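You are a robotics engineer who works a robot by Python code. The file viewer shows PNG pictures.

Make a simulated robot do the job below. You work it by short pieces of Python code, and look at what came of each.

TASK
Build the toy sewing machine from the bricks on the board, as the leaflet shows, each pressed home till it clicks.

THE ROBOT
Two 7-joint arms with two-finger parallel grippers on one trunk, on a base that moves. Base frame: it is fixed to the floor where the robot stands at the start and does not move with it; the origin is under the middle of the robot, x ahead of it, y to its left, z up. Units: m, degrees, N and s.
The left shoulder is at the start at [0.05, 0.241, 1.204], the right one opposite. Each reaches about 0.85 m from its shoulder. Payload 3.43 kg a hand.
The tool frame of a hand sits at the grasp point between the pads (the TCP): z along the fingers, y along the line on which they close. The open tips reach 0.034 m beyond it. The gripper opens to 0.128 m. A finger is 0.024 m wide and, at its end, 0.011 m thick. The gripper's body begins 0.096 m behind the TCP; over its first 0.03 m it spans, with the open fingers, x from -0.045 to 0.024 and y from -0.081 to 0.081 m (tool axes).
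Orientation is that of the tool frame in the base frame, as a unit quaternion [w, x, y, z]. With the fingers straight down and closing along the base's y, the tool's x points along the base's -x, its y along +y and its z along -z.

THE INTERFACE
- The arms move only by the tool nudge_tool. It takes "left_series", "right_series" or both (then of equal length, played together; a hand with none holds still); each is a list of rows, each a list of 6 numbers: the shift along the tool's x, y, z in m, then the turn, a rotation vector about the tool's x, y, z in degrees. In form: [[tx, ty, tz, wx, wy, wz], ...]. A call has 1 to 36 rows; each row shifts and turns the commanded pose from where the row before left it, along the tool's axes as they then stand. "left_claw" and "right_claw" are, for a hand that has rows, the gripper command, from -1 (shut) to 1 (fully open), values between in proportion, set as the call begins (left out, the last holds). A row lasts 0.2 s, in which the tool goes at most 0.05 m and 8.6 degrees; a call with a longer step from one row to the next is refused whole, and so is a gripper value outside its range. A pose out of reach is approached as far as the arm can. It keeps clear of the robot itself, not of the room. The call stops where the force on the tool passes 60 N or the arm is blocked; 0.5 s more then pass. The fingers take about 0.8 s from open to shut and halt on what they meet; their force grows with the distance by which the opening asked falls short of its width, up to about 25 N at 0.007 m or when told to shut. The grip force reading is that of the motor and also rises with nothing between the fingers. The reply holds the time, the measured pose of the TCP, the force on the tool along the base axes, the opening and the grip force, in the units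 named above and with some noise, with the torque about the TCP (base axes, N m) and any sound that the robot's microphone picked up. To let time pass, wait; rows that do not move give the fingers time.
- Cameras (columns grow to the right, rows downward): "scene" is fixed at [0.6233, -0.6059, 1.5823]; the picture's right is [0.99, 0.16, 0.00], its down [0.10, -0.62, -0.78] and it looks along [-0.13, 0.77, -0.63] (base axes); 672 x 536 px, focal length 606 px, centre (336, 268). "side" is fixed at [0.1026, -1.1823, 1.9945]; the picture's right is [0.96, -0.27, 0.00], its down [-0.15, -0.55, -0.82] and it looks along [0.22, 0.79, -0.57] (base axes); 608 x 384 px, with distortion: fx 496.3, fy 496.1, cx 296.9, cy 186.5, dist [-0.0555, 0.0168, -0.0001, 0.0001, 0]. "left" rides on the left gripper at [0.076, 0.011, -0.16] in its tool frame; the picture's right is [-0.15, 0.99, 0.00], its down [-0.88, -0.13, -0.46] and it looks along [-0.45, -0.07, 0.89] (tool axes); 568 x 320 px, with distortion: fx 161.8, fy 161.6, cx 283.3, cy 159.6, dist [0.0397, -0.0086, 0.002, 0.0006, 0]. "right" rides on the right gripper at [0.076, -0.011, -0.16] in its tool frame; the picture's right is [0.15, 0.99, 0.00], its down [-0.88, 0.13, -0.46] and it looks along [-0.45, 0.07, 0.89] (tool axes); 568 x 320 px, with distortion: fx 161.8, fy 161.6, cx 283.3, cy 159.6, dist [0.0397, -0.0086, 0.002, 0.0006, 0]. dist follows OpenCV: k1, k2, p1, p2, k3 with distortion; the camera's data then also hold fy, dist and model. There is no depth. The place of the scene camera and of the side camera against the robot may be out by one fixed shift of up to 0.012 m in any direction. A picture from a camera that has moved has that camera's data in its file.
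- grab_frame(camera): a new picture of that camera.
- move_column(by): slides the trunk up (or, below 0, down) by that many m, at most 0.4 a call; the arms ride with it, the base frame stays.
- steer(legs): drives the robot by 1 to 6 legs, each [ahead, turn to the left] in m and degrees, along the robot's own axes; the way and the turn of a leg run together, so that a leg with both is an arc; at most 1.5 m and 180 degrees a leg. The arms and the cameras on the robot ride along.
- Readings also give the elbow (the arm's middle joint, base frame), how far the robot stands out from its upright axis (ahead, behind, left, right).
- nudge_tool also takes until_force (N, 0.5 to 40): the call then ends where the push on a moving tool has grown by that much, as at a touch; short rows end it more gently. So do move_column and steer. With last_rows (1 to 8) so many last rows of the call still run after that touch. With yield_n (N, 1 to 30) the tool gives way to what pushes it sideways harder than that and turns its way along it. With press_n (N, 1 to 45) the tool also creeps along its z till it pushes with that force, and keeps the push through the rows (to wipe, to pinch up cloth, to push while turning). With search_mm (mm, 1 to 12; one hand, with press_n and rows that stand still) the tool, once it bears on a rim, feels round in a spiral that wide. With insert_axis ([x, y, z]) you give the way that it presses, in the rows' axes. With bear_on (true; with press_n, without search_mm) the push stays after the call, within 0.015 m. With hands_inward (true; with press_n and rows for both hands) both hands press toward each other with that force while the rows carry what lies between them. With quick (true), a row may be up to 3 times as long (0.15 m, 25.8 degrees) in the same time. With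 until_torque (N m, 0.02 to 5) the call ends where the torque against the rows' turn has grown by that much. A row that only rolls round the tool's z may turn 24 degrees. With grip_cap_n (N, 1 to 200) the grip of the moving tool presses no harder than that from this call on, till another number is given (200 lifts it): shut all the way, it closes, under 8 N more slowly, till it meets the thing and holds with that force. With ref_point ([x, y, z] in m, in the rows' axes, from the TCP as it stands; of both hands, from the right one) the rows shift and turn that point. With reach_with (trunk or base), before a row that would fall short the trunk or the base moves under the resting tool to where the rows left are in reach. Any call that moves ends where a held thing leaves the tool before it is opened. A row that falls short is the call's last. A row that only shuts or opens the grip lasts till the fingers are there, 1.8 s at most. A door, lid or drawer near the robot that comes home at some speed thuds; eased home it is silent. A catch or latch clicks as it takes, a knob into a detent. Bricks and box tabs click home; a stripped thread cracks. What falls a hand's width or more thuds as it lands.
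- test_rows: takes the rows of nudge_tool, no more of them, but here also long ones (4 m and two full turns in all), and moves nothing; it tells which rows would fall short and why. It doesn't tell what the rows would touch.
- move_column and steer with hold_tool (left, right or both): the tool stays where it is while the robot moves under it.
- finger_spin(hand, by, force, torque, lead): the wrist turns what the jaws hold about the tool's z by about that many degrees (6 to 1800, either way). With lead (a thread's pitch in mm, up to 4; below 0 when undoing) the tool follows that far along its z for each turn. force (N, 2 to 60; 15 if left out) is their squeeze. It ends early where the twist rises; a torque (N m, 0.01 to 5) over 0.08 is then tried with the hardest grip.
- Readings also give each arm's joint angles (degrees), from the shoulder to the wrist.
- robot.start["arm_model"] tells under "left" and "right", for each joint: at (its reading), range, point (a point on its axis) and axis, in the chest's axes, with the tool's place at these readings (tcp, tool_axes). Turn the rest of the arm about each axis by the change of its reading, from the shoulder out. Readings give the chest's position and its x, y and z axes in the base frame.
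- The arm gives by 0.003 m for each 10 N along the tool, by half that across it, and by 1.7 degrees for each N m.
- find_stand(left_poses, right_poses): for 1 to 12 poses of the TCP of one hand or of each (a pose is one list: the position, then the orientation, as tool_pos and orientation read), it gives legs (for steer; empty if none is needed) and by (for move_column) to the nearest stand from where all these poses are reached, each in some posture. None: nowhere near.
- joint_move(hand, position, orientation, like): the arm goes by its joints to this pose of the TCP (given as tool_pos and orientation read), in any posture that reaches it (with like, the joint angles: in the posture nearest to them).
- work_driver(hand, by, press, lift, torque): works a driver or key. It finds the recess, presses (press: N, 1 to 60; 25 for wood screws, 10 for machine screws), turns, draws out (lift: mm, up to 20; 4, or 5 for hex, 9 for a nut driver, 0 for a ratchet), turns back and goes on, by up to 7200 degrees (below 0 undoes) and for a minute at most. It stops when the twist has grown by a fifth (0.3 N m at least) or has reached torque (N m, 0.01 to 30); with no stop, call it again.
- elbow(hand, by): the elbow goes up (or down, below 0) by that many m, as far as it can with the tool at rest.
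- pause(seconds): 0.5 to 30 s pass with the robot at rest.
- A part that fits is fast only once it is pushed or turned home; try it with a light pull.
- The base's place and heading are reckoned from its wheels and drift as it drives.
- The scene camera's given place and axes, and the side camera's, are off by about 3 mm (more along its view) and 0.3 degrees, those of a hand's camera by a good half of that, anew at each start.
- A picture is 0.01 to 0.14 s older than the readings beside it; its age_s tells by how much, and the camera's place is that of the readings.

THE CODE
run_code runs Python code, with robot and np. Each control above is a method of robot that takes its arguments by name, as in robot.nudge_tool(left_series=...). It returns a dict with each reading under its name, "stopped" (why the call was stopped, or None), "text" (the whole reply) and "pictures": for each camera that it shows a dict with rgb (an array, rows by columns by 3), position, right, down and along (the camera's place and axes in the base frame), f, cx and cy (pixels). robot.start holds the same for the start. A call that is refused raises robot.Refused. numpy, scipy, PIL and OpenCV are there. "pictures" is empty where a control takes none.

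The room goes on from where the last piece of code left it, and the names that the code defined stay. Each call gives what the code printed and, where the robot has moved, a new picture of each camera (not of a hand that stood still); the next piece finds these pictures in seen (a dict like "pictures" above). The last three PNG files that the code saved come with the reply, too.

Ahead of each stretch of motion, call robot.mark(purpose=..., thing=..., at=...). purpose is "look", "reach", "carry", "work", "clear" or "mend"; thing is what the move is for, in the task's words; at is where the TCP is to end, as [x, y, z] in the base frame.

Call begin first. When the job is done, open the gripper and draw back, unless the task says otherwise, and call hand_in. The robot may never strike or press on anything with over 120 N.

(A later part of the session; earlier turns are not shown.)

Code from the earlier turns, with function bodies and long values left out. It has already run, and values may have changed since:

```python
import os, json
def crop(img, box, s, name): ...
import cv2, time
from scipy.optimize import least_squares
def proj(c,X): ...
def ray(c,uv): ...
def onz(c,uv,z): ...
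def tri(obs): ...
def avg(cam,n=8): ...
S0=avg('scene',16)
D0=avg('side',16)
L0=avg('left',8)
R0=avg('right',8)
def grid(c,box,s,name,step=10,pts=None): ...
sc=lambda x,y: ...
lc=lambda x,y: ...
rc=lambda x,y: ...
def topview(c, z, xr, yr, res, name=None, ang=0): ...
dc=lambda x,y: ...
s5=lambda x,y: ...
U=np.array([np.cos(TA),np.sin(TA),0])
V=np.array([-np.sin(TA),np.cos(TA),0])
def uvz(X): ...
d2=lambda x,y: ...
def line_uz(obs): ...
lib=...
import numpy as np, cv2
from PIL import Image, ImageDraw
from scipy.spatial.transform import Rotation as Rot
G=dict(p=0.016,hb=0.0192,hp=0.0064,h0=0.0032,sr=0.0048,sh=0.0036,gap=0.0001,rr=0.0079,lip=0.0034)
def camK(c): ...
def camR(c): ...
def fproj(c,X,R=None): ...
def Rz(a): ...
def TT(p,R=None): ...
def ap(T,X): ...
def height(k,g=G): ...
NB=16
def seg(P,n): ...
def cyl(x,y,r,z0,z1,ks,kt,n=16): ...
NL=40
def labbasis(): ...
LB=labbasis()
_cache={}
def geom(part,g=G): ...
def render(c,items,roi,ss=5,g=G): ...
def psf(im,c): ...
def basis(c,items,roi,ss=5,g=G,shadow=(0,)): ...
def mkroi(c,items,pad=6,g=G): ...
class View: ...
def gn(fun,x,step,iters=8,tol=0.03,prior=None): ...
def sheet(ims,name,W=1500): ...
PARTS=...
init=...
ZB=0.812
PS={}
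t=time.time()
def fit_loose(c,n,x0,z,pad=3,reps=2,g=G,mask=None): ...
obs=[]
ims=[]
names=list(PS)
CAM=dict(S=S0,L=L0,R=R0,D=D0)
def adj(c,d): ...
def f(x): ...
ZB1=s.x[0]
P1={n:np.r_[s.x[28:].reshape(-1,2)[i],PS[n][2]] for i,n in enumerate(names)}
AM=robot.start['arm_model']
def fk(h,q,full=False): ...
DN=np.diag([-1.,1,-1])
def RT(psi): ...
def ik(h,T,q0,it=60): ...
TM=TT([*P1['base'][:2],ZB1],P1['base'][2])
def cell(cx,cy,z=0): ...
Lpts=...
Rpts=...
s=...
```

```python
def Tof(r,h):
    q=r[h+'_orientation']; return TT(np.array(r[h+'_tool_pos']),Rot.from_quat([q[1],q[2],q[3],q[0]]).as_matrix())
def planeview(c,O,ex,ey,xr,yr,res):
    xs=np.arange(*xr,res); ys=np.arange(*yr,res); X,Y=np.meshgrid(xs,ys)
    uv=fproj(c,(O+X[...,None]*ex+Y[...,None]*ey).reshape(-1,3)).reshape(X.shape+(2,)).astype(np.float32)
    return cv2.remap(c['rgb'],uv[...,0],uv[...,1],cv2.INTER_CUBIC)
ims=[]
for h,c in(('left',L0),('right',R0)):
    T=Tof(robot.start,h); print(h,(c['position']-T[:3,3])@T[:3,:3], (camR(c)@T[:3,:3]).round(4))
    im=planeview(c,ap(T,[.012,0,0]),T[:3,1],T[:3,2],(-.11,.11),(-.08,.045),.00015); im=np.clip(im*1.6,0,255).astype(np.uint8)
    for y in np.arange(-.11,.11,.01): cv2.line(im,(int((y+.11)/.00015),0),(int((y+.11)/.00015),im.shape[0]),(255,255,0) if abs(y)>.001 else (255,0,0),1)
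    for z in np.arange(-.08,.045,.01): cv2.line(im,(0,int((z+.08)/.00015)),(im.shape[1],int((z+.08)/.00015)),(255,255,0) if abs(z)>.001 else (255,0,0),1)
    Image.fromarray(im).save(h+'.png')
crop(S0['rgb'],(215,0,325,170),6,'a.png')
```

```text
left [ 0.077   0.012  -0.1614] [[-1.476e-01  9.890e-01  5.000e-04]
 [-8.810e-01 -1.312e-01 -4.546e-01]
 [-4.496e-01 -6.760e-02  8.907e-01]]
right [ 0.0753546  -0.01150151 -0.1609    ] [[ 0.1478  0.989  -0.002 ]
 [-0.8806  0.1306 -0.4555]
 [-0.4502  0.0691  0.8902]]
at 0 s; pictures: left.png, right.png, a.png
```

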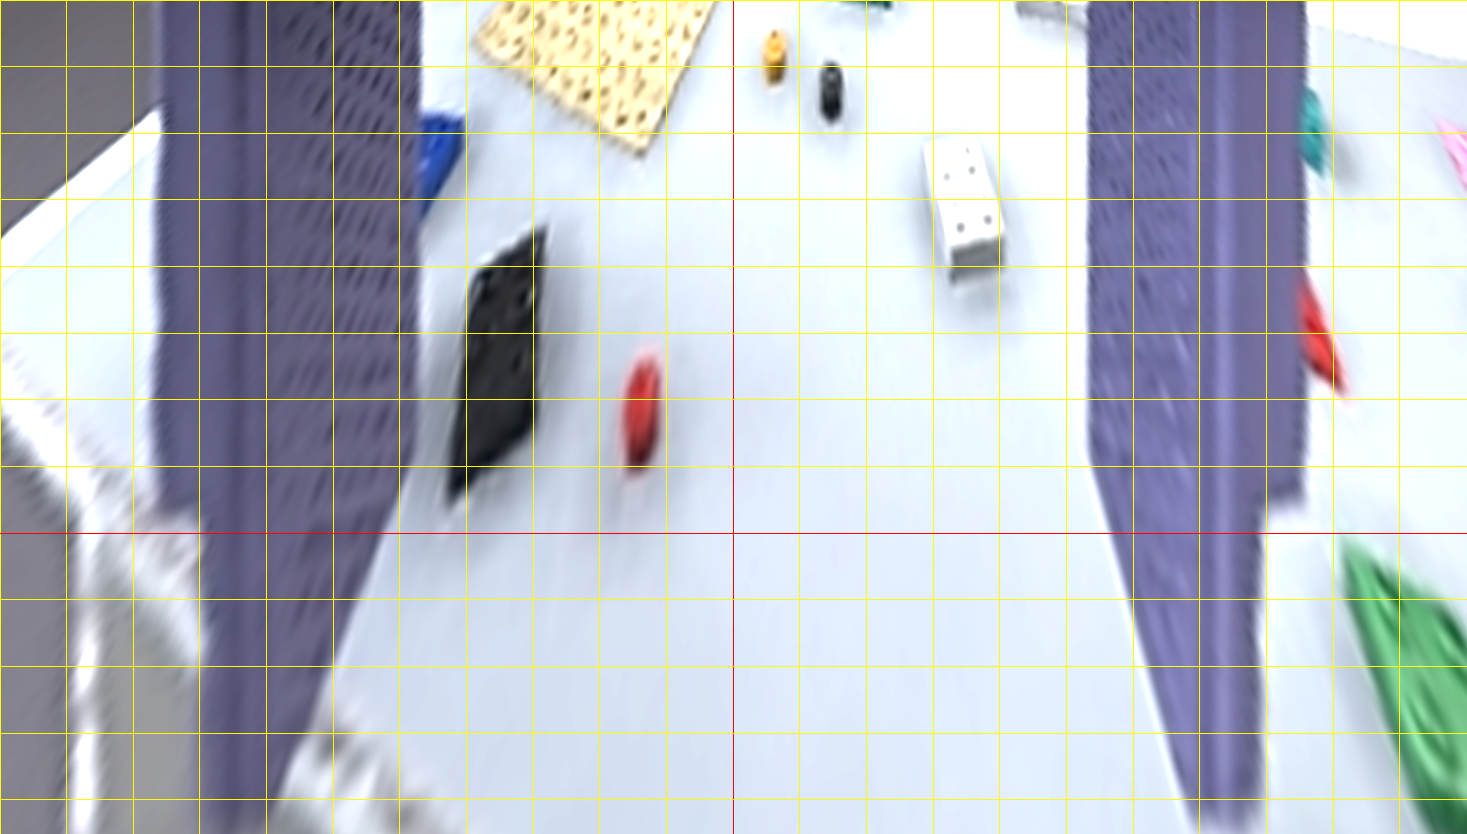

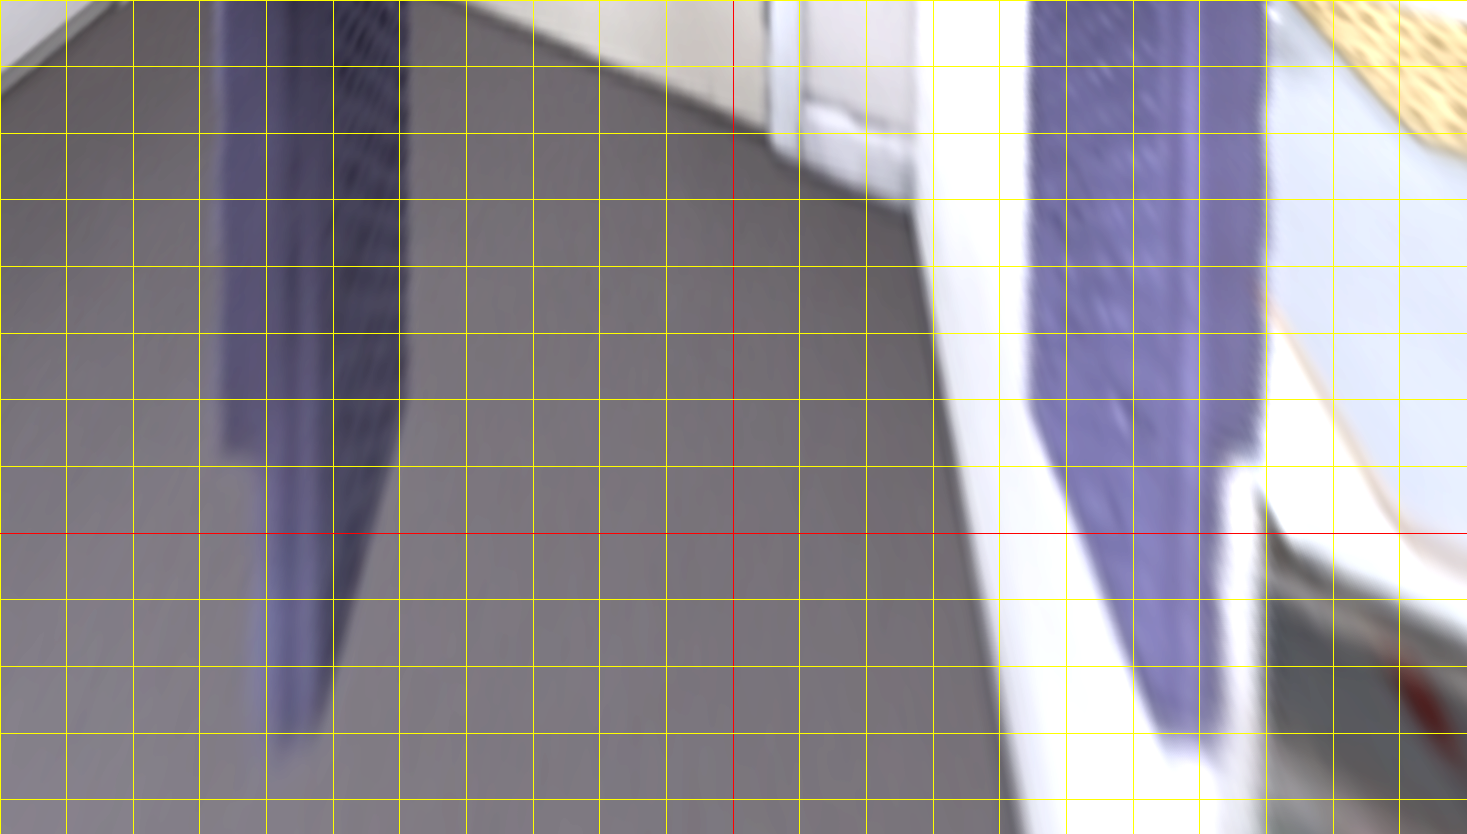

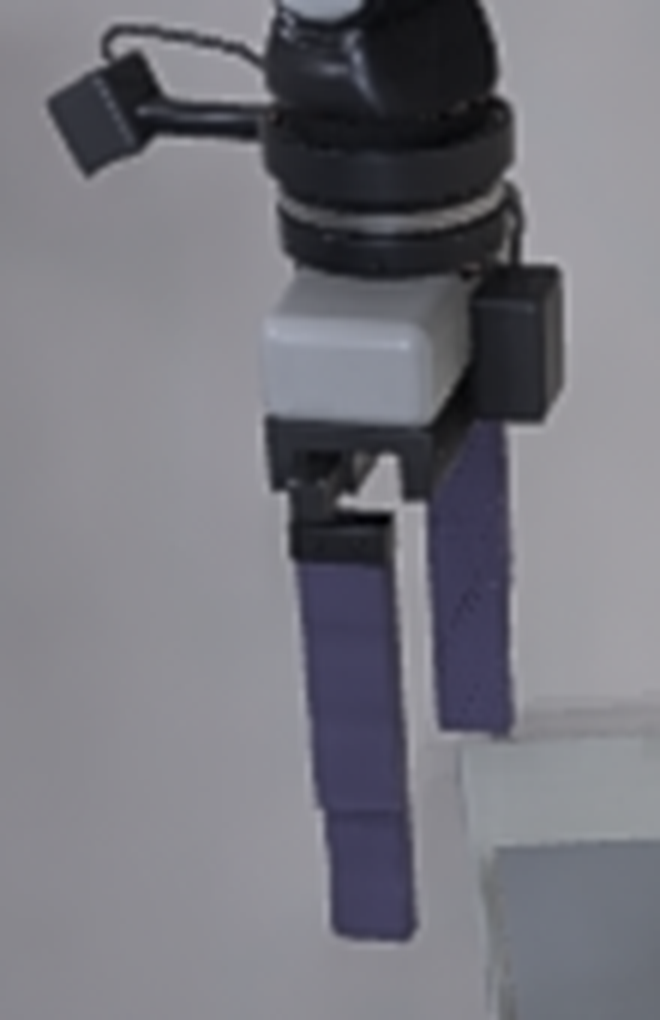

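```python
def show(r,hs=('left','right')):
    print('t',r.get('time_s'),'stopped',r['stopped'])
    for h in hs:
        if h+'_tool_pos' not in r: continue
        T=Tof(r,h); e=Rot.from_matrix(T[:3,:3]@DN).as_euler('xyz',degrees=True)
        print(h,T[:3,3].round(4),e.round(2),'F',r[h+'_contact_force'],'M',r[h+'_ft_torque'],'w',r[h+'_gripper_width'],r[h+'_gripper_force'],'q',r[h+'_joint angles'])
goal=0.225*U+0.155*V
robot.mark(purpose='reach',thing='bricks on the board',at=[float(x) for x in (goal+Rz(8)@[.365,.388,1.09])])
r=robot.steer(legs=[[0,75],[0.283,-50],[0,-17]])
print(r['text']); print(goal)
```

```text
time_s: 7.2
left_tool_pos: [0.47, 0.6561, 1.0914]
left_orientation: [0.001, -0.085, 0.996, 0.0]
left_contact_force: [0.7, -0.1, 0.0]
left_ft_torque: [0.02, -0.01, 0.0]
left_gripper_width: 0.1281
left_gripper_force: 0.0
left_joint angles: [-9.2, 116.9, 16.6, 113.5, 116.8, -85.0, 28.4]
left_elbow: [0.1791, 0.7335, 1.343]
right_tool_pos: [0.6464, -0.0496, 1.0872]
right_orientation: [0.0, -0.085, 0.996, 0.0]
right_contact_force: [0.5, 0.4, 0.1]
right_ft_torque: [0.0, -0.03, -0.02]
right_gripper_width: 0.1281
right_gripper_force: 0.0
right_joint angles: [93.3, 64.7, -71.9, 106.0, -82.4, 109.8, -137.1]
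right_elbow: [0.4593, -0.2608, 1.2189]
trunk travel left (down, up): [-0.375, 0.026]
robot x, y, heading: [0.1741, 0.2107, 9.8]
stands out: [0.467, 0.28, 0.587, 0.581]
chest position: [0.1784, 0.2112, 1.2041]
chest axes: [[0.9853, 0.1707, -0.0001], [-0.1707, 0.9853, 0.0002], [0.0001, -0.0002, 1.0]]
[0.17466257 0.21010232 0.        ]
at 7 s; pictures: scene, right, left, side
```

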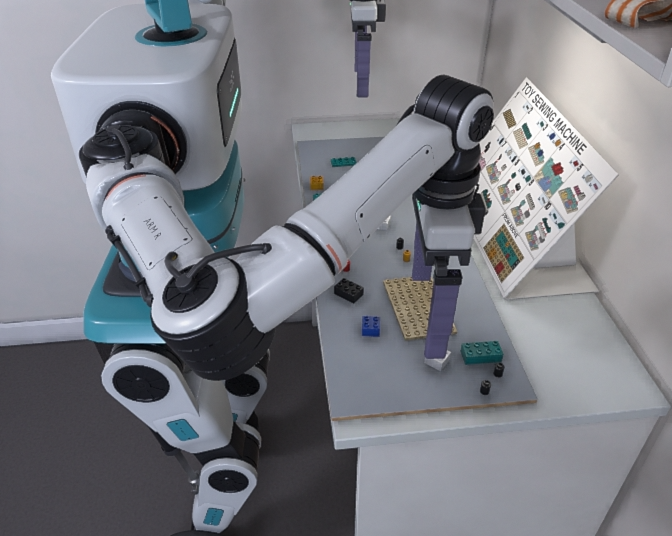

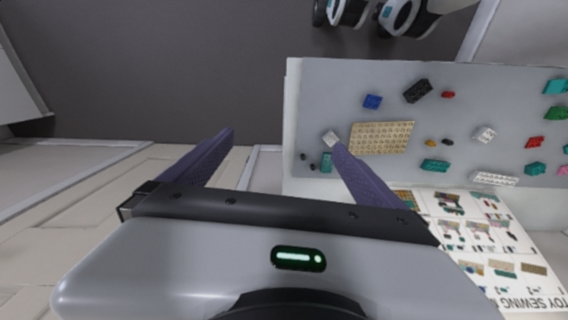

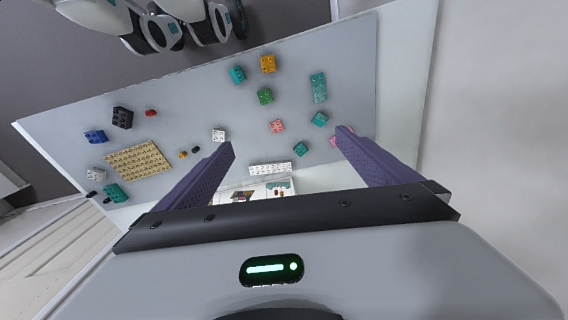

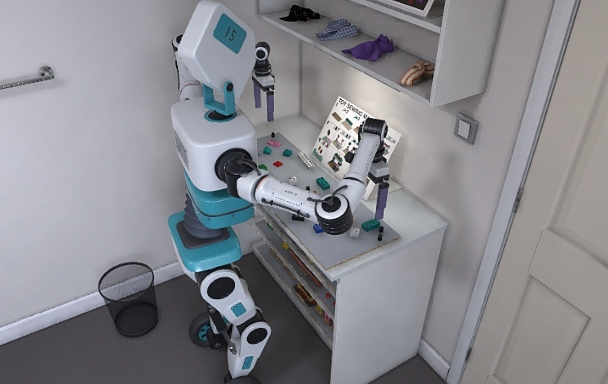

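```python
r1=r
for i in range(3):
    g=robot.grab_frame(camera='left'); c=g['pictures']['left']; print(c['position'],c['along'],c['right'],c['age_s'],g['taken'] if not isinstance(g['taken'],dict) else g['taken'].keys())
L1=avg('left',8); R1=avg('right',8); S1=avg('scene',3); D1=avg('side',3)
L1['psf']=L0['psf']; R1['psf']=R0['psf']
for h,c in(('left',L1),('right',R1)):
    T=Tof(r1,h); print(h,((c['position']-T[:3,3])@T[:3,:3]).round(4), (camR(c)@T[:3,:3]).round(4))
crop(L1['rgb'],(0,0,400,230),4,'a.png'); crop(R1['rgb'],(280,50,568,320),5,'b.png')
print(open('now.json').read()[:600]); print(os.listdir('pics')[:5])
```

```text
[0.3935 0.6543 1.2513] [ 0.4562  0.012  -0.8898] [-2.460e-02  9.997e-01  9.000e-04] 0.098 
[0.3935 0.6543 1.2513] [ 0.4562  0.012  -0.8898] [-2.460e-02  9.997e-01  9.000e-04] 0.098 
[0.3935 0.6543 1.2513] [ 0.4562  0.012  -0.8898] [-2.460e-02  9.997e-01  9.000e-04] 0.098 
left [ 0.0754  0.0112 -0.1601] [[-1.452e-01  9.894e-01 -8.000e-04]
 [-8.812e-01 -1.296e-01 -4.546e-01]
 [-4.499e-01 -6.530e-02  8.907e-01]]
right [ 0.0743 -0.0113 -0.1587] [[ 0.1457  0.9893 -0.0017]
 [-0.8809  0.1289 -0.4554]
 [-0.4503  0.0679  0.8903]]
{"scene": "pics/055_scene", "right": "pics/055_right", "left": "pics/055_left", "side": "pics/055_side"}
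['001_scene.png', '015_scene.json', '065_left.png', '053_scene.png', '025_side.png']
at 7 s; pictures: a.png, b.png
```

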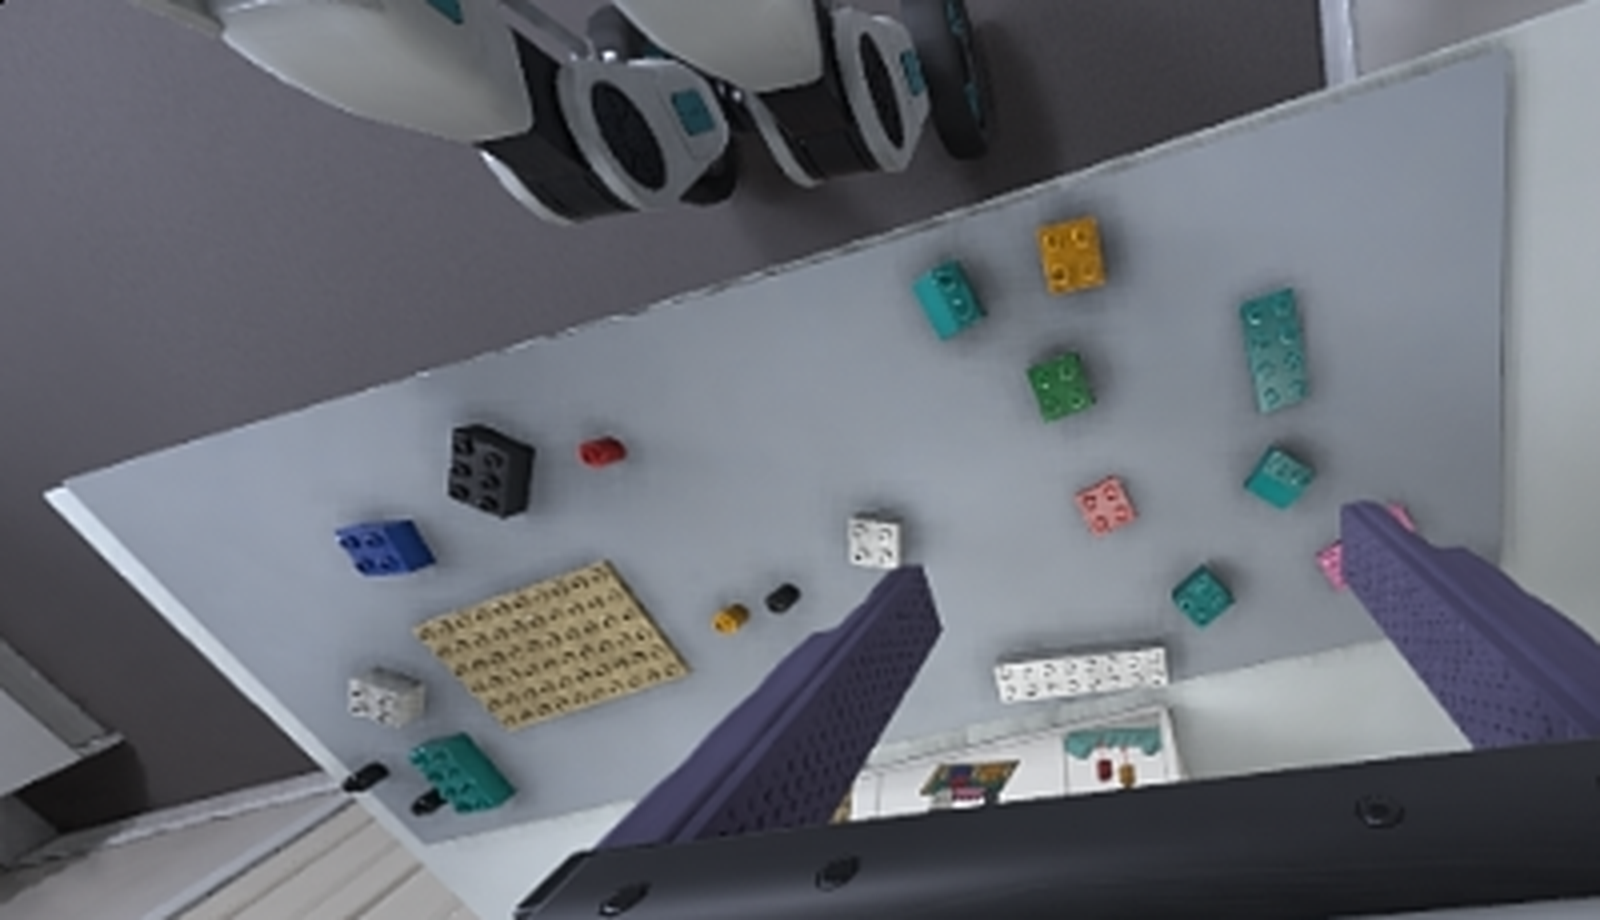

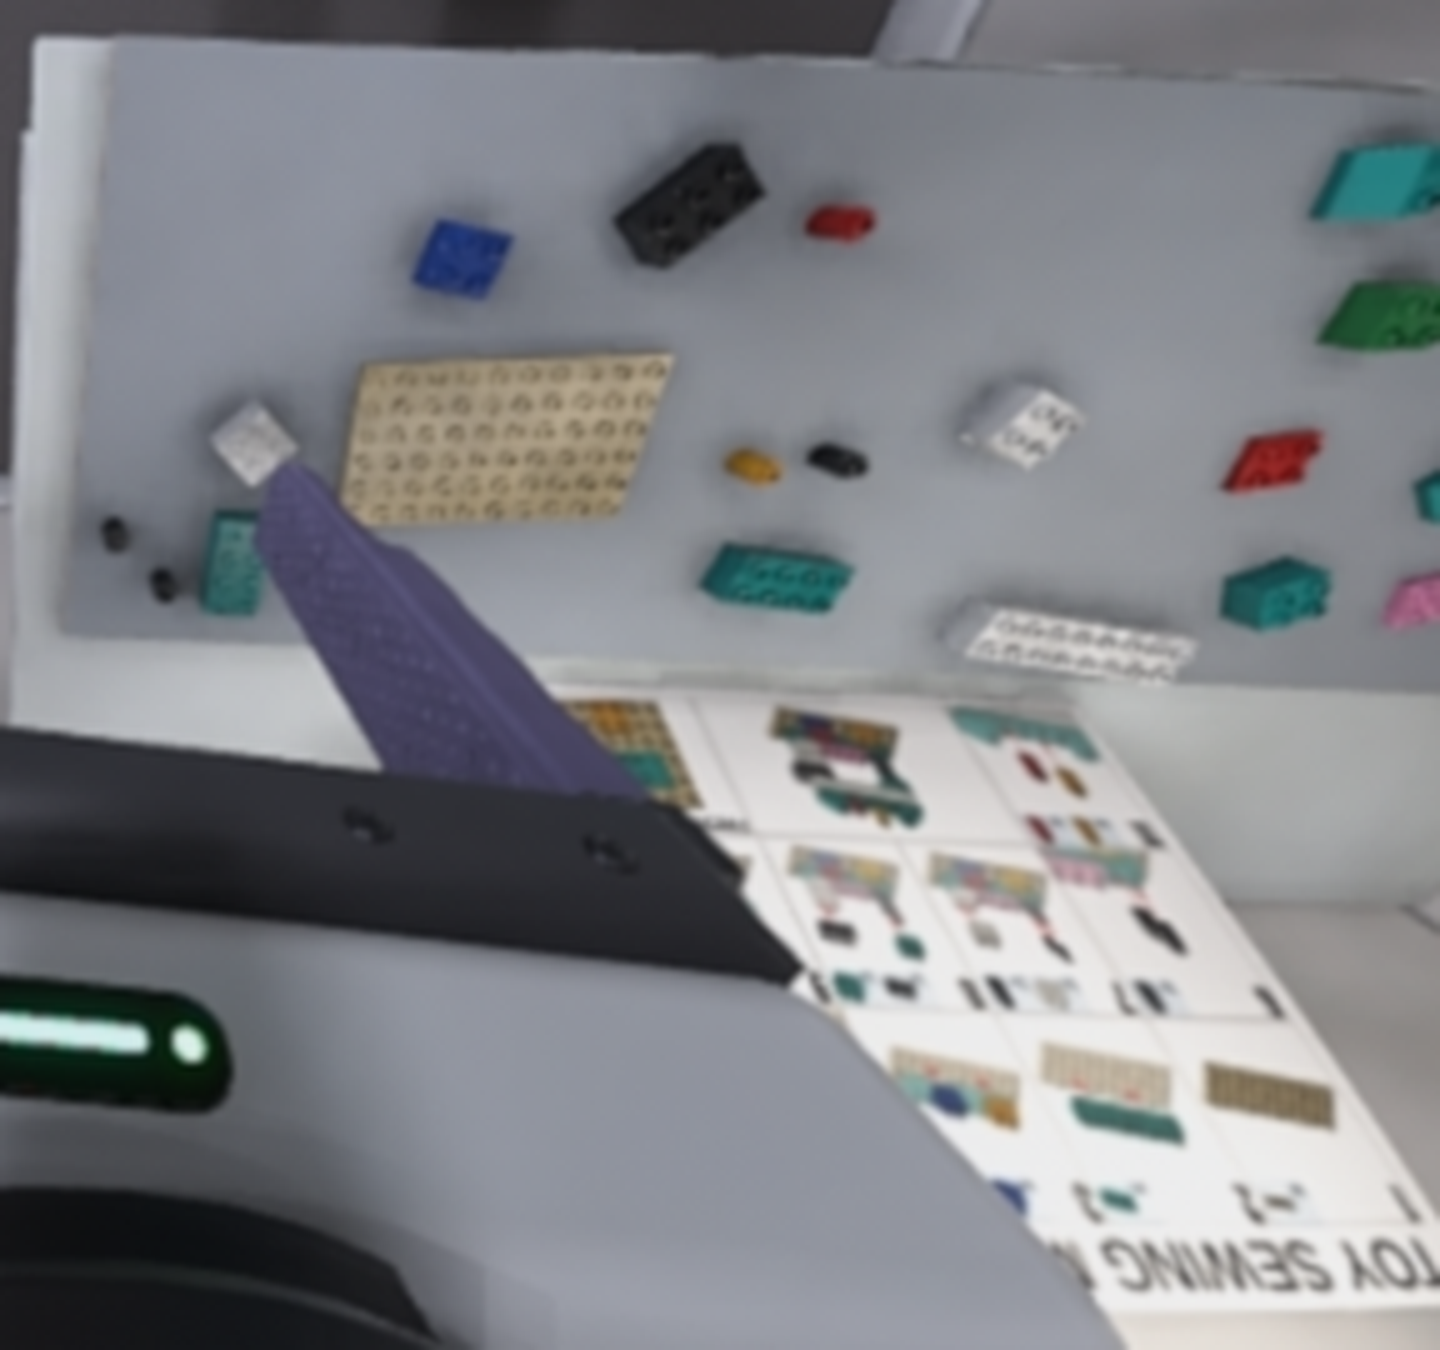

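```python
def camT(c): return TT(c['position'],camR(c).T)
def withT(c,T):
    c=dict(c); c['position']=T[:3,3].copy(); c['right'],c['down'],c['along']=T[:3,0].copy(),T[:3,1].copy(),T[:3,2].copy(); return c
def dT(d): return TT(d[:3],Rot.from_rotvec(d[3:6]).as_matrix())
def orth(M): u,s,vt=np.linalg.svd(M); return u@vt
_R=orth(np.array([[-.1467,.9892,0],[-.8809,-.1303,-.4551],[-.4502,-.0668,.8904]])); _M=np.diag([1,-1,1.])
NOM=dict(left=TT([.076,.0114,-.1603],_R.T),right=TT([.076,-.0114,-.1603],(np.diag([-1,1,1.])@_R@_M).T))
print(NOM['right'].round(4))
CAL=dict(left=np.zeros(6),right=np.zeros(6))   # correction in tool axes about the camera centre
def mount(h,cal=None):
    d=CAL[h] if cal is None else cal; N=NOM[h]; return TT(N[:3,3]+d[:3],Rot.from_rotvec(d[3:]).as_matrix()@N[:3,:3])
def toolT(c,h): return camT(c)@np.linalg.inv(NOM[h])
def hcam(c,h,cal=None): return withT(c,toolT(c,h)@mount(h,cal))
def boxpts(x0,x1,y0,y1,z0,z1): return np.array([[x,y,z] for x in(x0,x1) for y in(y0,y1) for z in np.linspace(z0,z1,4)])
def fmask(c,h,w,dil=3):
    cc=withT(c,mount(h)); m=np.zeros((320,568),np.uint8)
    for s in(1,-1):
        for b in(boxpts(-.012,.012,s*w/2,s*(w/2+.011),-.011,.034),boxpts(-.012,.012,s*w/2,s*(w/2+.017),-.09,-.011)):
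            cv2.fillConvexPoly(m,cv2.convexHull(np.round(fproj(cc,b)*16).astype(np.int32)),1,8,4)
    b=np.array([[x,y,z] for x in(-.04,.025) for y in np.linspace(-.083,.083,9) for z in(-.094,-.135)]); cv2.fillConvexPoly(m,cv2.convexHull(np.round(fproj(cc,b)*16).astype(np.int32)),1,8,4)
    if dil: m=cv2.dilate(m,cv2.getStructuringElement(cv2.MORPH_ELLIPSE,(2*dil+1,)*2))
    return 1.-m.astype(np.float32)
for c,h in((L0,'left'),(L1,'left'),(R0,'right'),(R1,'right')): c['mask']=fmask(c,h,.128)
def overlay(c,items,box=None,s=4,name=None):
    box=box or (0,0,c['rgb'].shape[1],c['rgb'].shape[0]); lab=render(c,items,box,s)
    im=cv2.resize(c['rgb'][box[1]:box[3],box[0]:box[2]],None,fx=s,fy=s,interpolation=cv2.INTER_CUBIC)
    l=lab.astype(int)-1; f=l%NL; l=np.where((f>=8)&(lab>0),l-(f-8)%16,l)
    e=np.zeros(l.shape,bool); e[:-1]|=l[:-1]!=l[1:]; e[:,:-1]|=l[:,:-1]!=l[:,1:]; im[e]=(255,0,255)
    if name: Image.fromarray(im).save(name)
    return im
its=[(PARTS[n],TT([*P1[n][:2],ZB1],P1[n][2])) for n in P1]
overlay(L1,its,(60,30,400,230),4,'a.png'); overlay(R1,its,(280,50,568,220),5,'b.png')
Image.fromarray(np.vstack([(c['rgb']*(.5+.5*c['mask'][...,None])).astype(np.uint8) for c in(L1,R1)])).save('c.png')
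```

```text
[[ 1.466e-01 -8.808e-01 -4.502e-01  7.600e-02]
 [ 9.892e-01  1.305e-01  6.680e-02 -1.140e-02]
 [-1.000e-04 -4.551e-01  8.904e-01 -1.603e-01]
 [ 0.000e+00  0.000e+00  0.000e+00  1.000e+00]]
at 7 s; pictures: a.png, b.png, c.png
```

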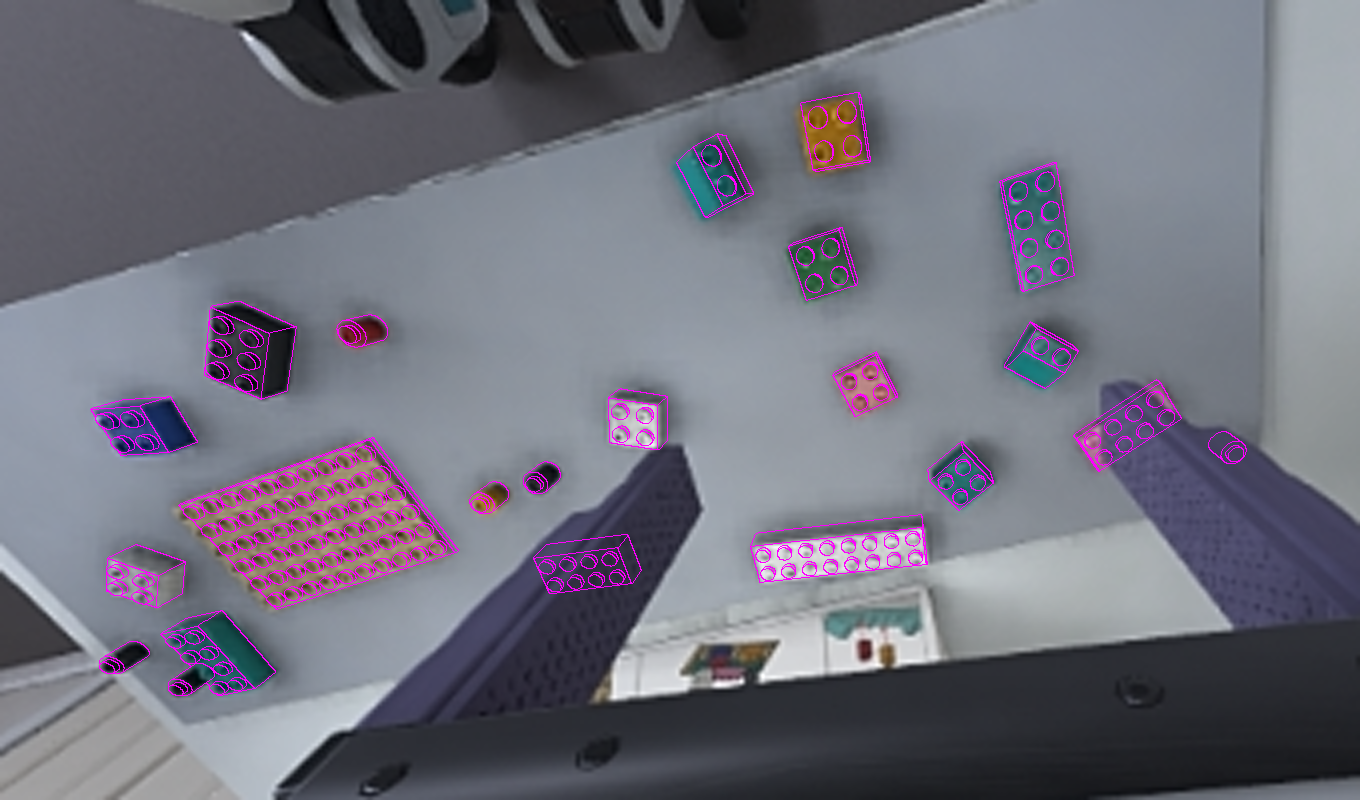

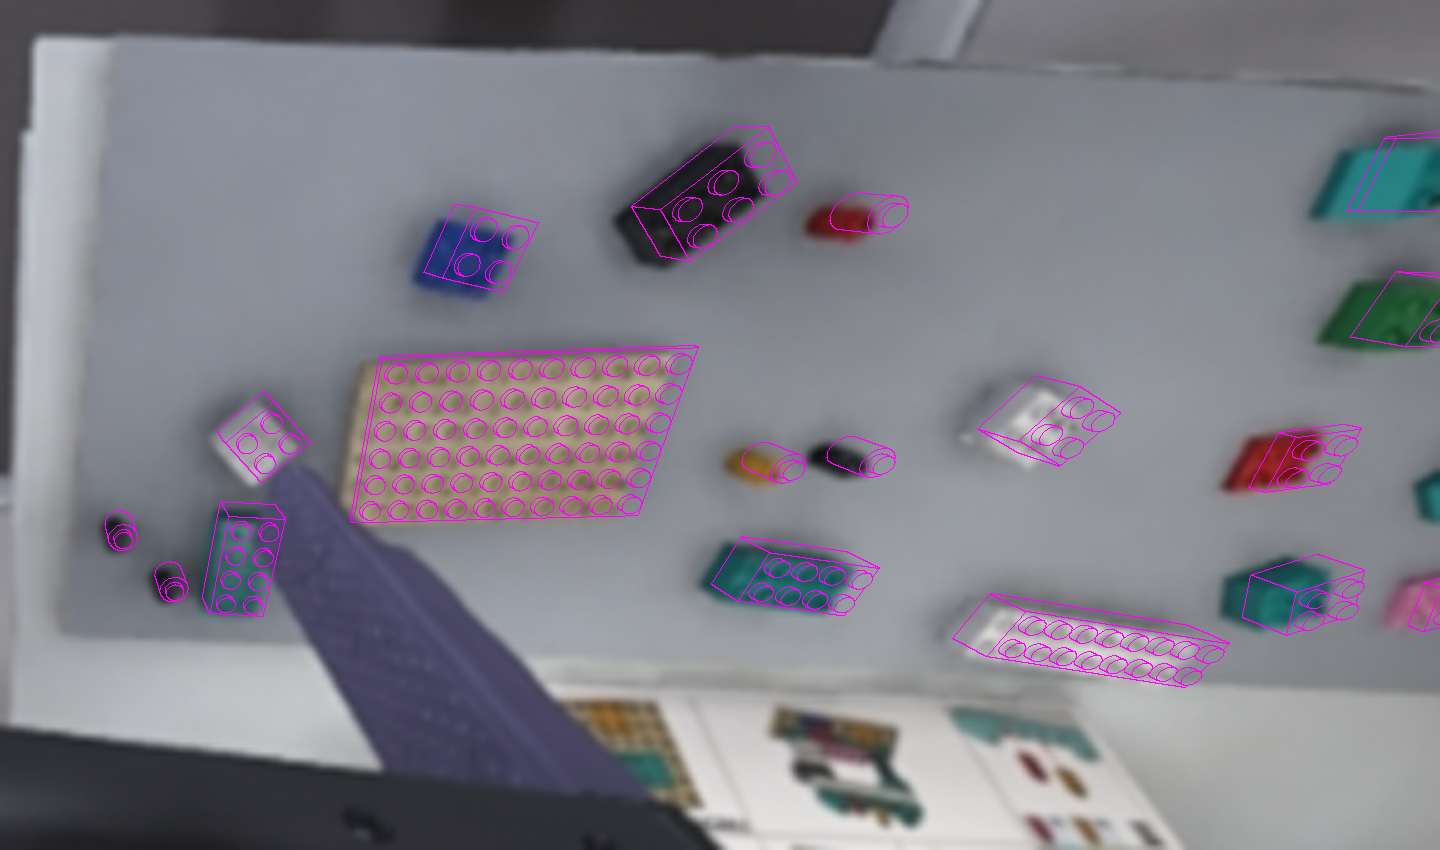

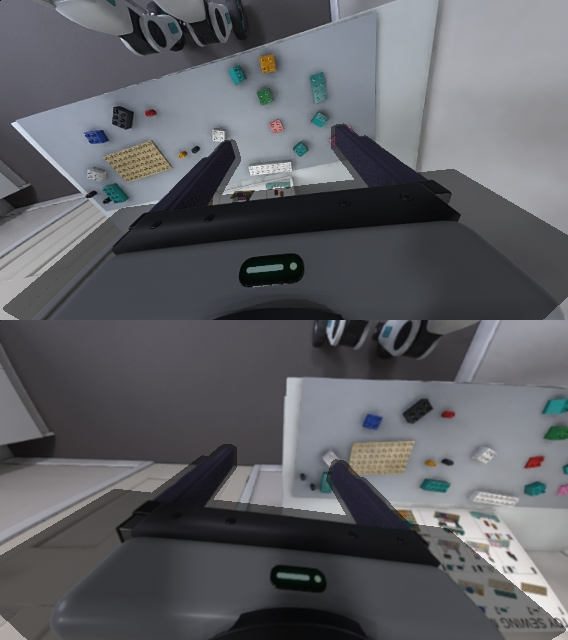

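```python
OBS=[]  # (viewname, part, local point, uv, sigma)
VIEWS=dict(S0=('S',S0,0),D0=('D',D0,0),L0=('left',L0,0),R0=('right',R0,0),L1=('left',L1,1),R1=('right',R1,1))
def addobs(vn,n,c,T,sig=.2):
    p=PARTS[n]; h=height(p[0])*.7
    pts=[[0,0,h]] if p[1]<=2 else ([[a*(p[1]-1)*.006,0,h] for a in(-1,1)] if p[0]!='base' else [[a*.06,b*.035,h] for a in(-1,1) for b in(-1,1)])
    for q in pts: OBS.append((vn,n,np.array(q),fproj(c,ap(T,q))[0],sig*(1 if len(pts)==1 or p[0]=='base' else 1.5)))
    if p[1]==2: # yaw
        OBS.append((vn,n,'yaw',np.degrees(np.arctan2(T[1,0],T[0,0])),1.2*np.linalg.norm(T[:3,3]-c['position'])/c['f']/.002))
def fit6(c,items,focus,T0,pad=3,g=G,reps=1,shadow=(0,),prior=(.02,.02,.02,.05,.05,.2),mask=None,iters=7):
    px=np.linalg.norm(T0[:3,3]-c['position'])/c['f']; L=max(items[i][0][1] for i in focus)*.008
    for rep in range(reps):
        mk=lambda x:[(p,T0@dT(x)@T) for p,T in items]
        v=View(c,mk(np.zeros(6)),focus,pad=pad,g=g,shadow=shadow,mask=mask)
        x,sd=gn(lambda x,u:v.res(mk(x),g,upd=u),np.zeros(6),[.3*px,.3*px,.4*px,.8*px/L,.6*px/L,.4*px/L],iters=iters,prior=prior); T0=T0@dT(x)
    return T0,v,sd
ims=[]
for vn,names_,off in [('S0',list(P1),None),('D0',['yellow','green','slB','slA','pink','k4','teal2','redp','k3','rr'],(.007,-.003)),('L0',['yellow','green','slB','slA','tealp','pink','k4','k3','yr','rr'],(0,0)),('R0',['blue','black','rr','yr','k3','tealA','base'],(0,-.006)),
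   ('L1',['yellow','green','slB','slA','tealp','redp','teal2','long','whiteB','k3','yr','rr','black','blue','base','whiteA'],(0,0)),('R1',['blue','black','rr','yr','k3','tealA','base','whiteA','k1','k2','tealB','redp','teal2'],(0,-.013))]:
    c=VIEWS[vn][1]
    for n in names_:
        x0=np.array(PS[n]) if off is None else (np.array(PS[n]) if vn=='D0' else P1[n])+[*off,0]
        if vn=='R1' and n in('k1','k2','tealB','whiteA'): x0=x0+[0,.009,0]
        x,v,sd=fit_loose(c,n,x0,ZB1,reps=3); T=TT([*x[:2],ZB1],x[2])
        if n=='base': T,v,sd=fit6(c,[(PARTS[n],np.eye(4))],[0],T)
        addobs(vn,n,c,T,.2 if 'white' not in n and n!='long' else .4)
        if vn[1]=='1': ims.append(v.pic(3)); print(vn,n,((x-P1[n])*[1000,1000,1]).round(1),round(v.rms,1))
sheet(ims,'a.png')
names=list(P1)
def bundle(verbose=True,extra=None,posesig=(.0007,.0012)):
    vns=list(VIEWS); nv=len(vns); hv=[v for v in vns if VIEWS[v][0] in CAL]
    def unpack(x):
        return dict(z=x[0],sh=x[1:4],S=x[4:10],D=x[10:16],left=x[16:22],right=x[22:28],drift=x[28:31],sc=x[31],dv=dict(zip(hv,x[32:32+6*len(hv)].reshape(-1,6))),P=dict(zip(names,x[32+6*len(hv):].reshape(-1,3))))
    def cams(u):
        Dm=TT([*u['drift'][:2],0])@TT([.174,.21,0],np.degrees(u['drift'][2]))@TT([-.174,-.21,0]); cs={}
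        for vn,(k,c,ep) in VIEWS.items():
            if k in'SD': cc=adj(c,u[k]+np.r_[u['sh'],0,0,0])
            else: cc=withT(c,toolT(c,k)@dT(u['dv'][vn])@mount(k,u[k]))
            cs[vn]=cc if ep==1 else withT(cc,Dm@camT(cc))
        return cs
    byv={vn:[o for o in OBS if o[0]==vn] for vn in vns}
    def f(x):
        u=unpack(x); cs=cams(u); r=[]; Ts={n:TT([*p[:2],u['z']],np.degrees(p[2])) for n,p in u['P'].items()}
        for vn in vns:
            po=[o for o in byv[vn] if not isinstance(o[2],str)]
            if po: r+=list(((fproj(cs[vn],[ap(Ts[o[1]],o[2]*(1+u['sc'])) for o in po])-[o[3] for o in po])/np.array([o[4] for o in po])[:,None]).ravel())
            r+=[(np.degrees(u['P'][o[1]][2]-(u['drift'][2] if VIEWS[vn][2]==0 else 0))-o[3])/o[4] for o in byv[vn] if isinstance(o[2],str)]
        r+=list(u['sh']/.007)+list(u['S']/([.004]*3+[.005]*3))+list(u['D']/([.004]*3+[.005]*3))+list(u['left']/([.002]*3+[.003]*3))+list(u['right']/([.002]*3+[.003]*3))+list(u['drift']/[.02,.02,.03])+[u['sc']/.005]
        for v in hv: r+=list(u['dv'][v]/([posesig[0]]*3+[posesig[1]]*3))
        r+=[(u['P'][n][2]-np.radians(P1[n][2]))/1. for n in names]
        if extra: r+=list(extra(u))
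        return np.array(r)
    x0=np.r_[ZB1,np.zeros(31+6*len(hv)),np.array([[*P1[n][:2],np.radians(P1[n][2])] for n in names]).ravel()]
    s=least_squares(f,x0,loss='soft_l1',f_scale=1.5,x_scale=.001,max_nfev=40); u=unpack(s.x); sd=unpack(np.sqrt(np.diag(np.linalg.inv(s.jac.T@s.jac))))
    if verbose:
        print('rms',np.sqrt((s.fun**2).mean()).round(2),'max',np.abs(s.fun).max().round(1))
        for k in('z','sc','sh','S','D','left','right','drift'): print(k,np.round(u[k]*1000,2),'+-',np.round(sd[k]*1000,2))
        for v in hv: print(v,(u['dv'][v]*1000).round(2))
    return u,cams(u)
np.set_printoptions(suppress=True,linewidth=200)
t=time.time(); u,cs=bundle(); print(time.time()-t)
```

```text
L1 yellow [ 2.  -1.7  2.9] 9.7
L1 green [ 0.9 -1.6  3. ] 7.6
L1 slB [ 2.2 -2.6  0.7] 7.0
L1 slA [ 0.6 -1.  -3.1] 6.6
L1 tealp [ 0.9 -1.  -0.7] 7.0
L1 redp [ 1.3  0.4 -0.3] 9.4
L1 teal2 [-0.3  1.4  0.5] 7.4
L1 long [-0.1  1.1 -0.2] 12.6
L1 whiteB [0. 0. 0.] 12.9
L1 k3 [0.2 0.5 0. ] 5.8
L1 yr [0.2 1.4 0. ] 6.5
L1 rr [ 0.7 -0.1  0. ] 6.9
L1 black [0.6 0.9 0.3] 9.2
L1 blue [0.9 1.1 0.7] 9.2
L1 base [ 1.9 -5.4 -0.1] 11.8
L1 whiteA [-1.6  1.7 -1.9] 11.3
R1 blue [  6.6 -14.2   3.1] 6.5
R1 black [ 8.2 -8.9  0.3] 4.9
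R1 rr [ 5.9 -2.7  0. ] 5.6
R1 yr [ 5.4 -9.7  0. ] 3.5
R1 k3 [  5.9 -10.3   0. ] 5.1
R1 tealA [  3.6 -10.7   0.4] 5.7
R1 base [ 5.4 -8.5  0.1] 6.6
R1 whiteA [ 2.3 -1.4  3. ] 7.6
R1 k1 [ 3.1 -2.7  0. ] 4.6
R1 k2 [ 3.1 -2.1  0. ] 2.8
R1 tealB [ 2.4 -3.9 -1.2] 5.9
R1 redp [  6.7 -16.7   0.8] 5.5
R1 teal2 [  4.6 -17.4   2.8] 5.5
rms 1.53 max 15.0
z 808.62 +- 2.67
sc -0.39 +- 3.42
sh [-3.27 -2.68 -5.9 ] +- [4.11 4.01 4.41]
S [ 0.47 -2.14 -1.63  0.22  4.89 -2.49] +- [3.34 3.28 3.6  1.53 2.22 2.31]
D [-1.54  1.19 -0.11  0.22  1.77  1.3 ] +- [3.7  3.48 3.69 1.96 3.12 2.47]
left [-2.    0.36  2.15 -3.1   3.11 -2.73] +- [2.09 1.84 2.22 1.79 2.95 2.23]
right [ 1.57 -0.13 -3.15 -1.81  0.59 -2.15] +- [1.96 1.76 2.36 1.82 2.29 2.21]
drift [ 3.65 -4.9   4.3 ] +- [1.29 1.58 1.92]
L0 [-0.04 -0.2   1.08 -0.35 -0.11  0.37]
R0 [ 0.01  0.22  0.36  1.48 -0.18 -0.56]
L1 [-0.16  0.25 -0.63 -0.04  0.6  -0.79]
R1 [ 0.16 -0.24 -0.74 -2.27  0.25  0.23]
4.775379657745361
at 7 s; pictures: a.png
```

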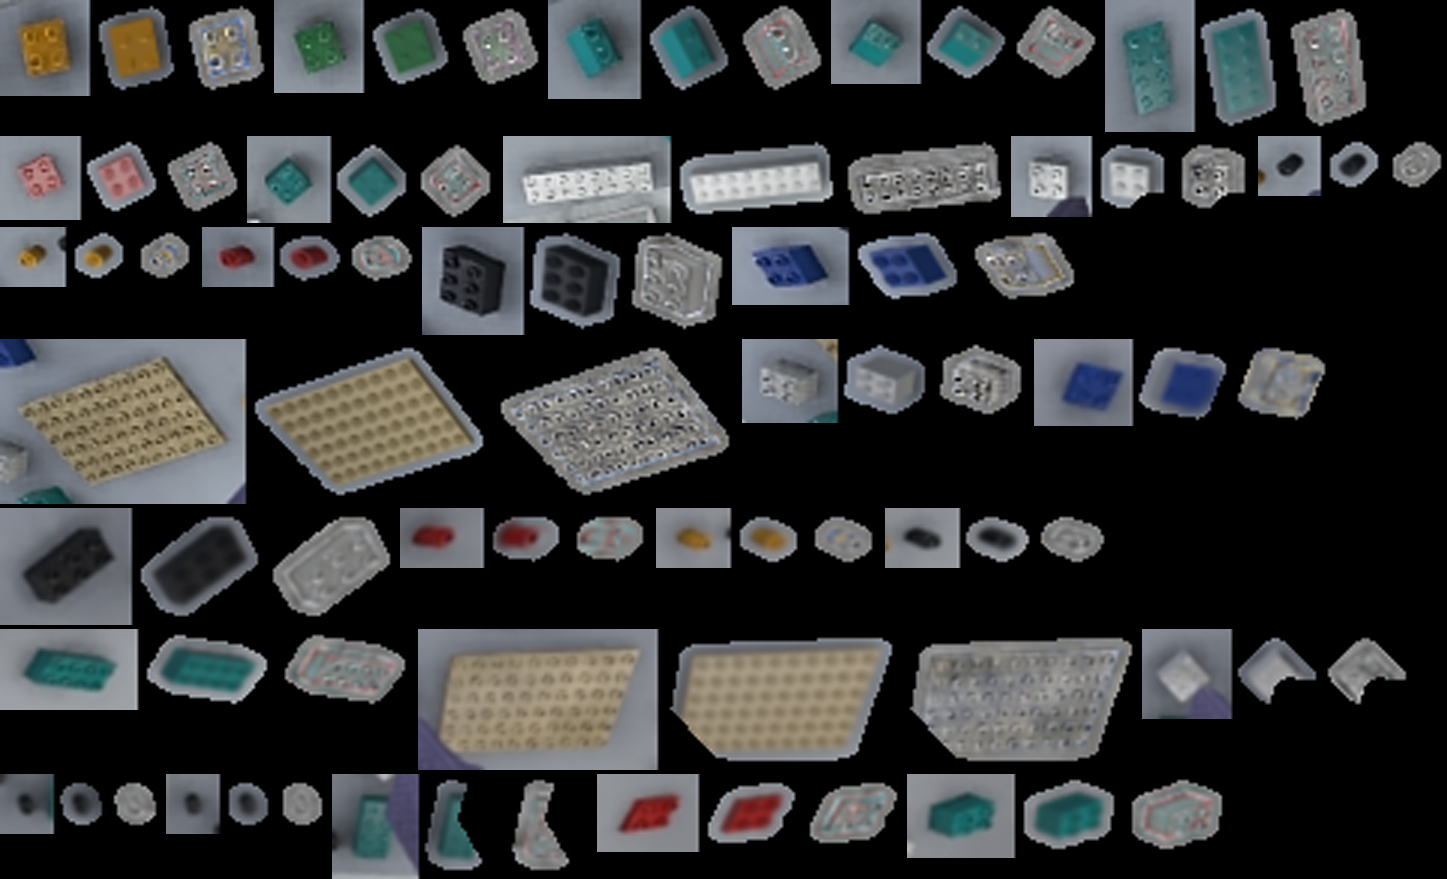

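```python
ZB=u['z']; PL={n:np.r_[u['P'][n][:2],np.degrees(u['P'][n][2])] for n in names}
for n in names: print(n,PL[n].round(4))
def psi_of(T): return np.degrees(np.arctan2(-T[0,1],T[1,1]))
def claw(w): return float(np.clip(2*w/0.128-1,-1,1))
def rounded(pts,rad=.05,n=12):
    pts=[np.array(p,float) for p in pts]; out=[pts[0]]
    for i in range(1,len(pts)-1):
        a,b,c=pts[i-1],pts[i],pts[i+1]; la,lc=np.linalg.norm(b-a),np.linalg.norm(c-b); R_=rad[i-1] if hasattr(rad,'__len__') else rad
        if la<1e-6 or lc<1e-6: continue
        ra=min(R_,la*(.6 if i==1 else .5)); rc_=min(R_,lc*(.6 if i==len(pts)-2 else .5)); p0=b+(a-b)*ra/la; p2=b+(c-b)*rc_/lc
        for t in np.linspace(0,1,n): out.append((1-t)**2*p0+2*t*(1-t)*b+t*t*p2)
    out.append(pts[-1]); return np.array(out)
def plan(T0,pts,psi,rad=.05,vmax=.042,wmax=8.,n=None,rot=(0.,1.),R1=None,nmin=2):
    """poses along a rounded polyline; the turn runs between fractions rot of the time"""
    C=rounded([T0[:3,3]]+list(pts),rad); s=np.r_[0,np.cumsum(np.linalg.norm(np.diff(C,axis=0),axis=1))]; L=s[-1]
    p0=psi_of(T0); dp=(psi-p0); 
    if abs(dp)>200: dp=(dp+180)%360-180
    E0=Rot.from_matrix(RT(p0).T@T0[:3,:3]).as_rotvec(); E1=np.zeros(3) if R1 is None else Rot.from_matrix(RT(psi).T@R1).as_rotvec()
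    def prof(N,ramp):
        t=(np.arange(N)+.5); v=np.minimum(1,np.minimum(t,N-t)/ramp); return np.cumsum(v)/v.sum()
    N=max(nmin,n or 0)
    while True:
        f=prof(N,min(3.,N/2)); i0=int(round(rot[0]*N)); i1=max(i0+1,int(round(rot[1]*N))); g=np.r_[np.zeros(i0),prof(i1-i0,1.5),np.ones(N)][:N]
        if np.diff(np.r_[0,f]).max()*L<=vmax and np.diff(np.r_[0,g]).max()*abs(dp)<=wmax: break
        N+=1
    return [TT([np.interp(a*L,s,C[:,k]) for k in range(3)],RT(p0+dp*b)@Rot.from_rotvec(E0*(1-a)+E1*a).as_matrix()) for a,b in zip(f,g)]
def rows_of(T0,Ts):
    out=[]
    for T in Ts:
        D=np.linalg.inv(T0)@T; out.append([round(float(x),6) for x in np.r_[D[:3,3],np.degrees(Rot.from_matrix(D[:3,:3]).as_rotvec())]]); T0=T
    return out
CUR=dict(left=toolT(L1,'left'),right=toolT(R1,'right')); LAST=r1; LOG=[]
def go(left=None,right=None,lw=None,rw=None,test=False,quiet=False,**kw):
    global LAST
    a={}; N=max(len(left or []),len(right or []))
    for h,Ts,w in(('left',left,lw),('right',right,rw)):
        if Ts is None: continue
        a[h+'_series']=rows_of(CUR[h],Ts)+[[0.]*6]*(N-len(Ts))
        if w is not None and not test: a[h+'_claw']=claw(w)
    if test: t=robot.test_rows(**a)['text']; print(N,'rows:',t); return t
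    r=robot.nudge_tool(**a,**kw); upd(r,[h for h in CUR if h+'_series' in a],quiet); return r
KNOWN=('time_s','left_','right_','trunk travel','robot x','stands out','chest ')
def upd(r,hs,quiet=False):
    global LAST
    LAST=r
    for h in CUR:
        if h in r['pictures']: CUR[h]=toolT(r['pictures'][h],h)
    LOG.append({k:v for k,v in r.items() if k!='pictures'}); LOG[-1]['cur']={h:CUR[h].copy() for h in CUR}
    if not quiet:
        show(r,hs)
        for h in hs: print(' cam-tool',h,CUR[h][:3,3].round(4),Rot.from_matrix(CUR[h][:3,:3]@DN).as_euler('xyz',degrees=True).round(2))
    ex=[l for l in r['text'].split('\n') if not l.startswith(KNOWN)]
    if ex: print(' >>',ex)
def mark(p,t,at): robot.mark(purpose=p,thing=t,at=[round(float(x),4) for x in at])
TIP=.034
pl=np.r_[PL['tealA'][:2],ZB+TIP+.04]; pr=np.r_[PL['tealB'][:2],ZB+TIP+.04]-Rz(PL['tealB'][2])@[.004,0,0]
TL=plan(CUR['left'],[pl+[0,0,.06],pl],PL['tealA'][2],rad=.1); TR=plan(CUR['right'],[pr+[0,0,.06],pr],PL['tealB'][2],rad=.1,n=len(TL))
go(TL,TR,test=True)
for h,Ts in(('left',TL),('right',TR)):
    q=LAST[h+'_joint angles']; Tc=TT(LAST['chest position'],orth(np.array(LAST['chest axes']).T))
    for T in Ts: q,e,el=ik(h,np.linalg.inv(Tc)@T,q,12)
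    print(h,q.round(0),e,ap(Tc,el))
```

```text
base [  0.6376   0.2327 -70.0589]
tealA [  0.6593   0.4292 -80.032 ]
tealB [ 0.7497  0.1229 14.2173]
blue [0.5572 0.1559 6.0873]
yellow [ 0.3703  0.6214 11.1731]
redp [ 0.5152  0.6399 27.3572]
whiteA [  0.6763   0.102  -26.5825]
whiteB [ 0.542   0.4839 -7.9041]
pink [  0.5404   0.8238 -51.061 ]
k1 [0.7768 0.0892 0.    ]
k2 [ 0.7546  0.048  -0.    ]
k3 [ 0.5881  0.4094 -0.    ]
k4 [ 0.5514  0.8947 -0.    ]
black [  0.5044   0.245  -27.3991]
teal2 [ 0.5776  0.71   44.4964]
long [  0.6408   0.6229 -81.4423]
tealp [ 0.416   0.7441 17.94  ]
slA [  0.4927   0.755  -26.8601]
slB [  0.3947   0.5481 -64.0548]
yr [ 0.6047  0.3701 -0.    ]
rr [ 0.4884  0.3205 -0.    ]
green [ 0.4384  0.6128 18.9845]
13 rows: left hand would fall short: row 9, 10, 11, 12 (row 9: joint 1, 2 at its end (1 is at the shoulder); short by 0.014 m and 3.0 degrees; another posture of the arm reaches the last pose; with reach_with the robot looks for a place from which the rows are in reach)
left [-66. 147.  50.  88. 110. -58. -35.] 0.134274724372285 [0.40658485 0.65374278 1.30159648]
right [  85.   31.  -99.   76.  -91.   78. -138.] 1.7569229448780258e-16 [ 0.56444297 -0.11005396  1.17906646]
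at 7 s; pictures: scene, side
```

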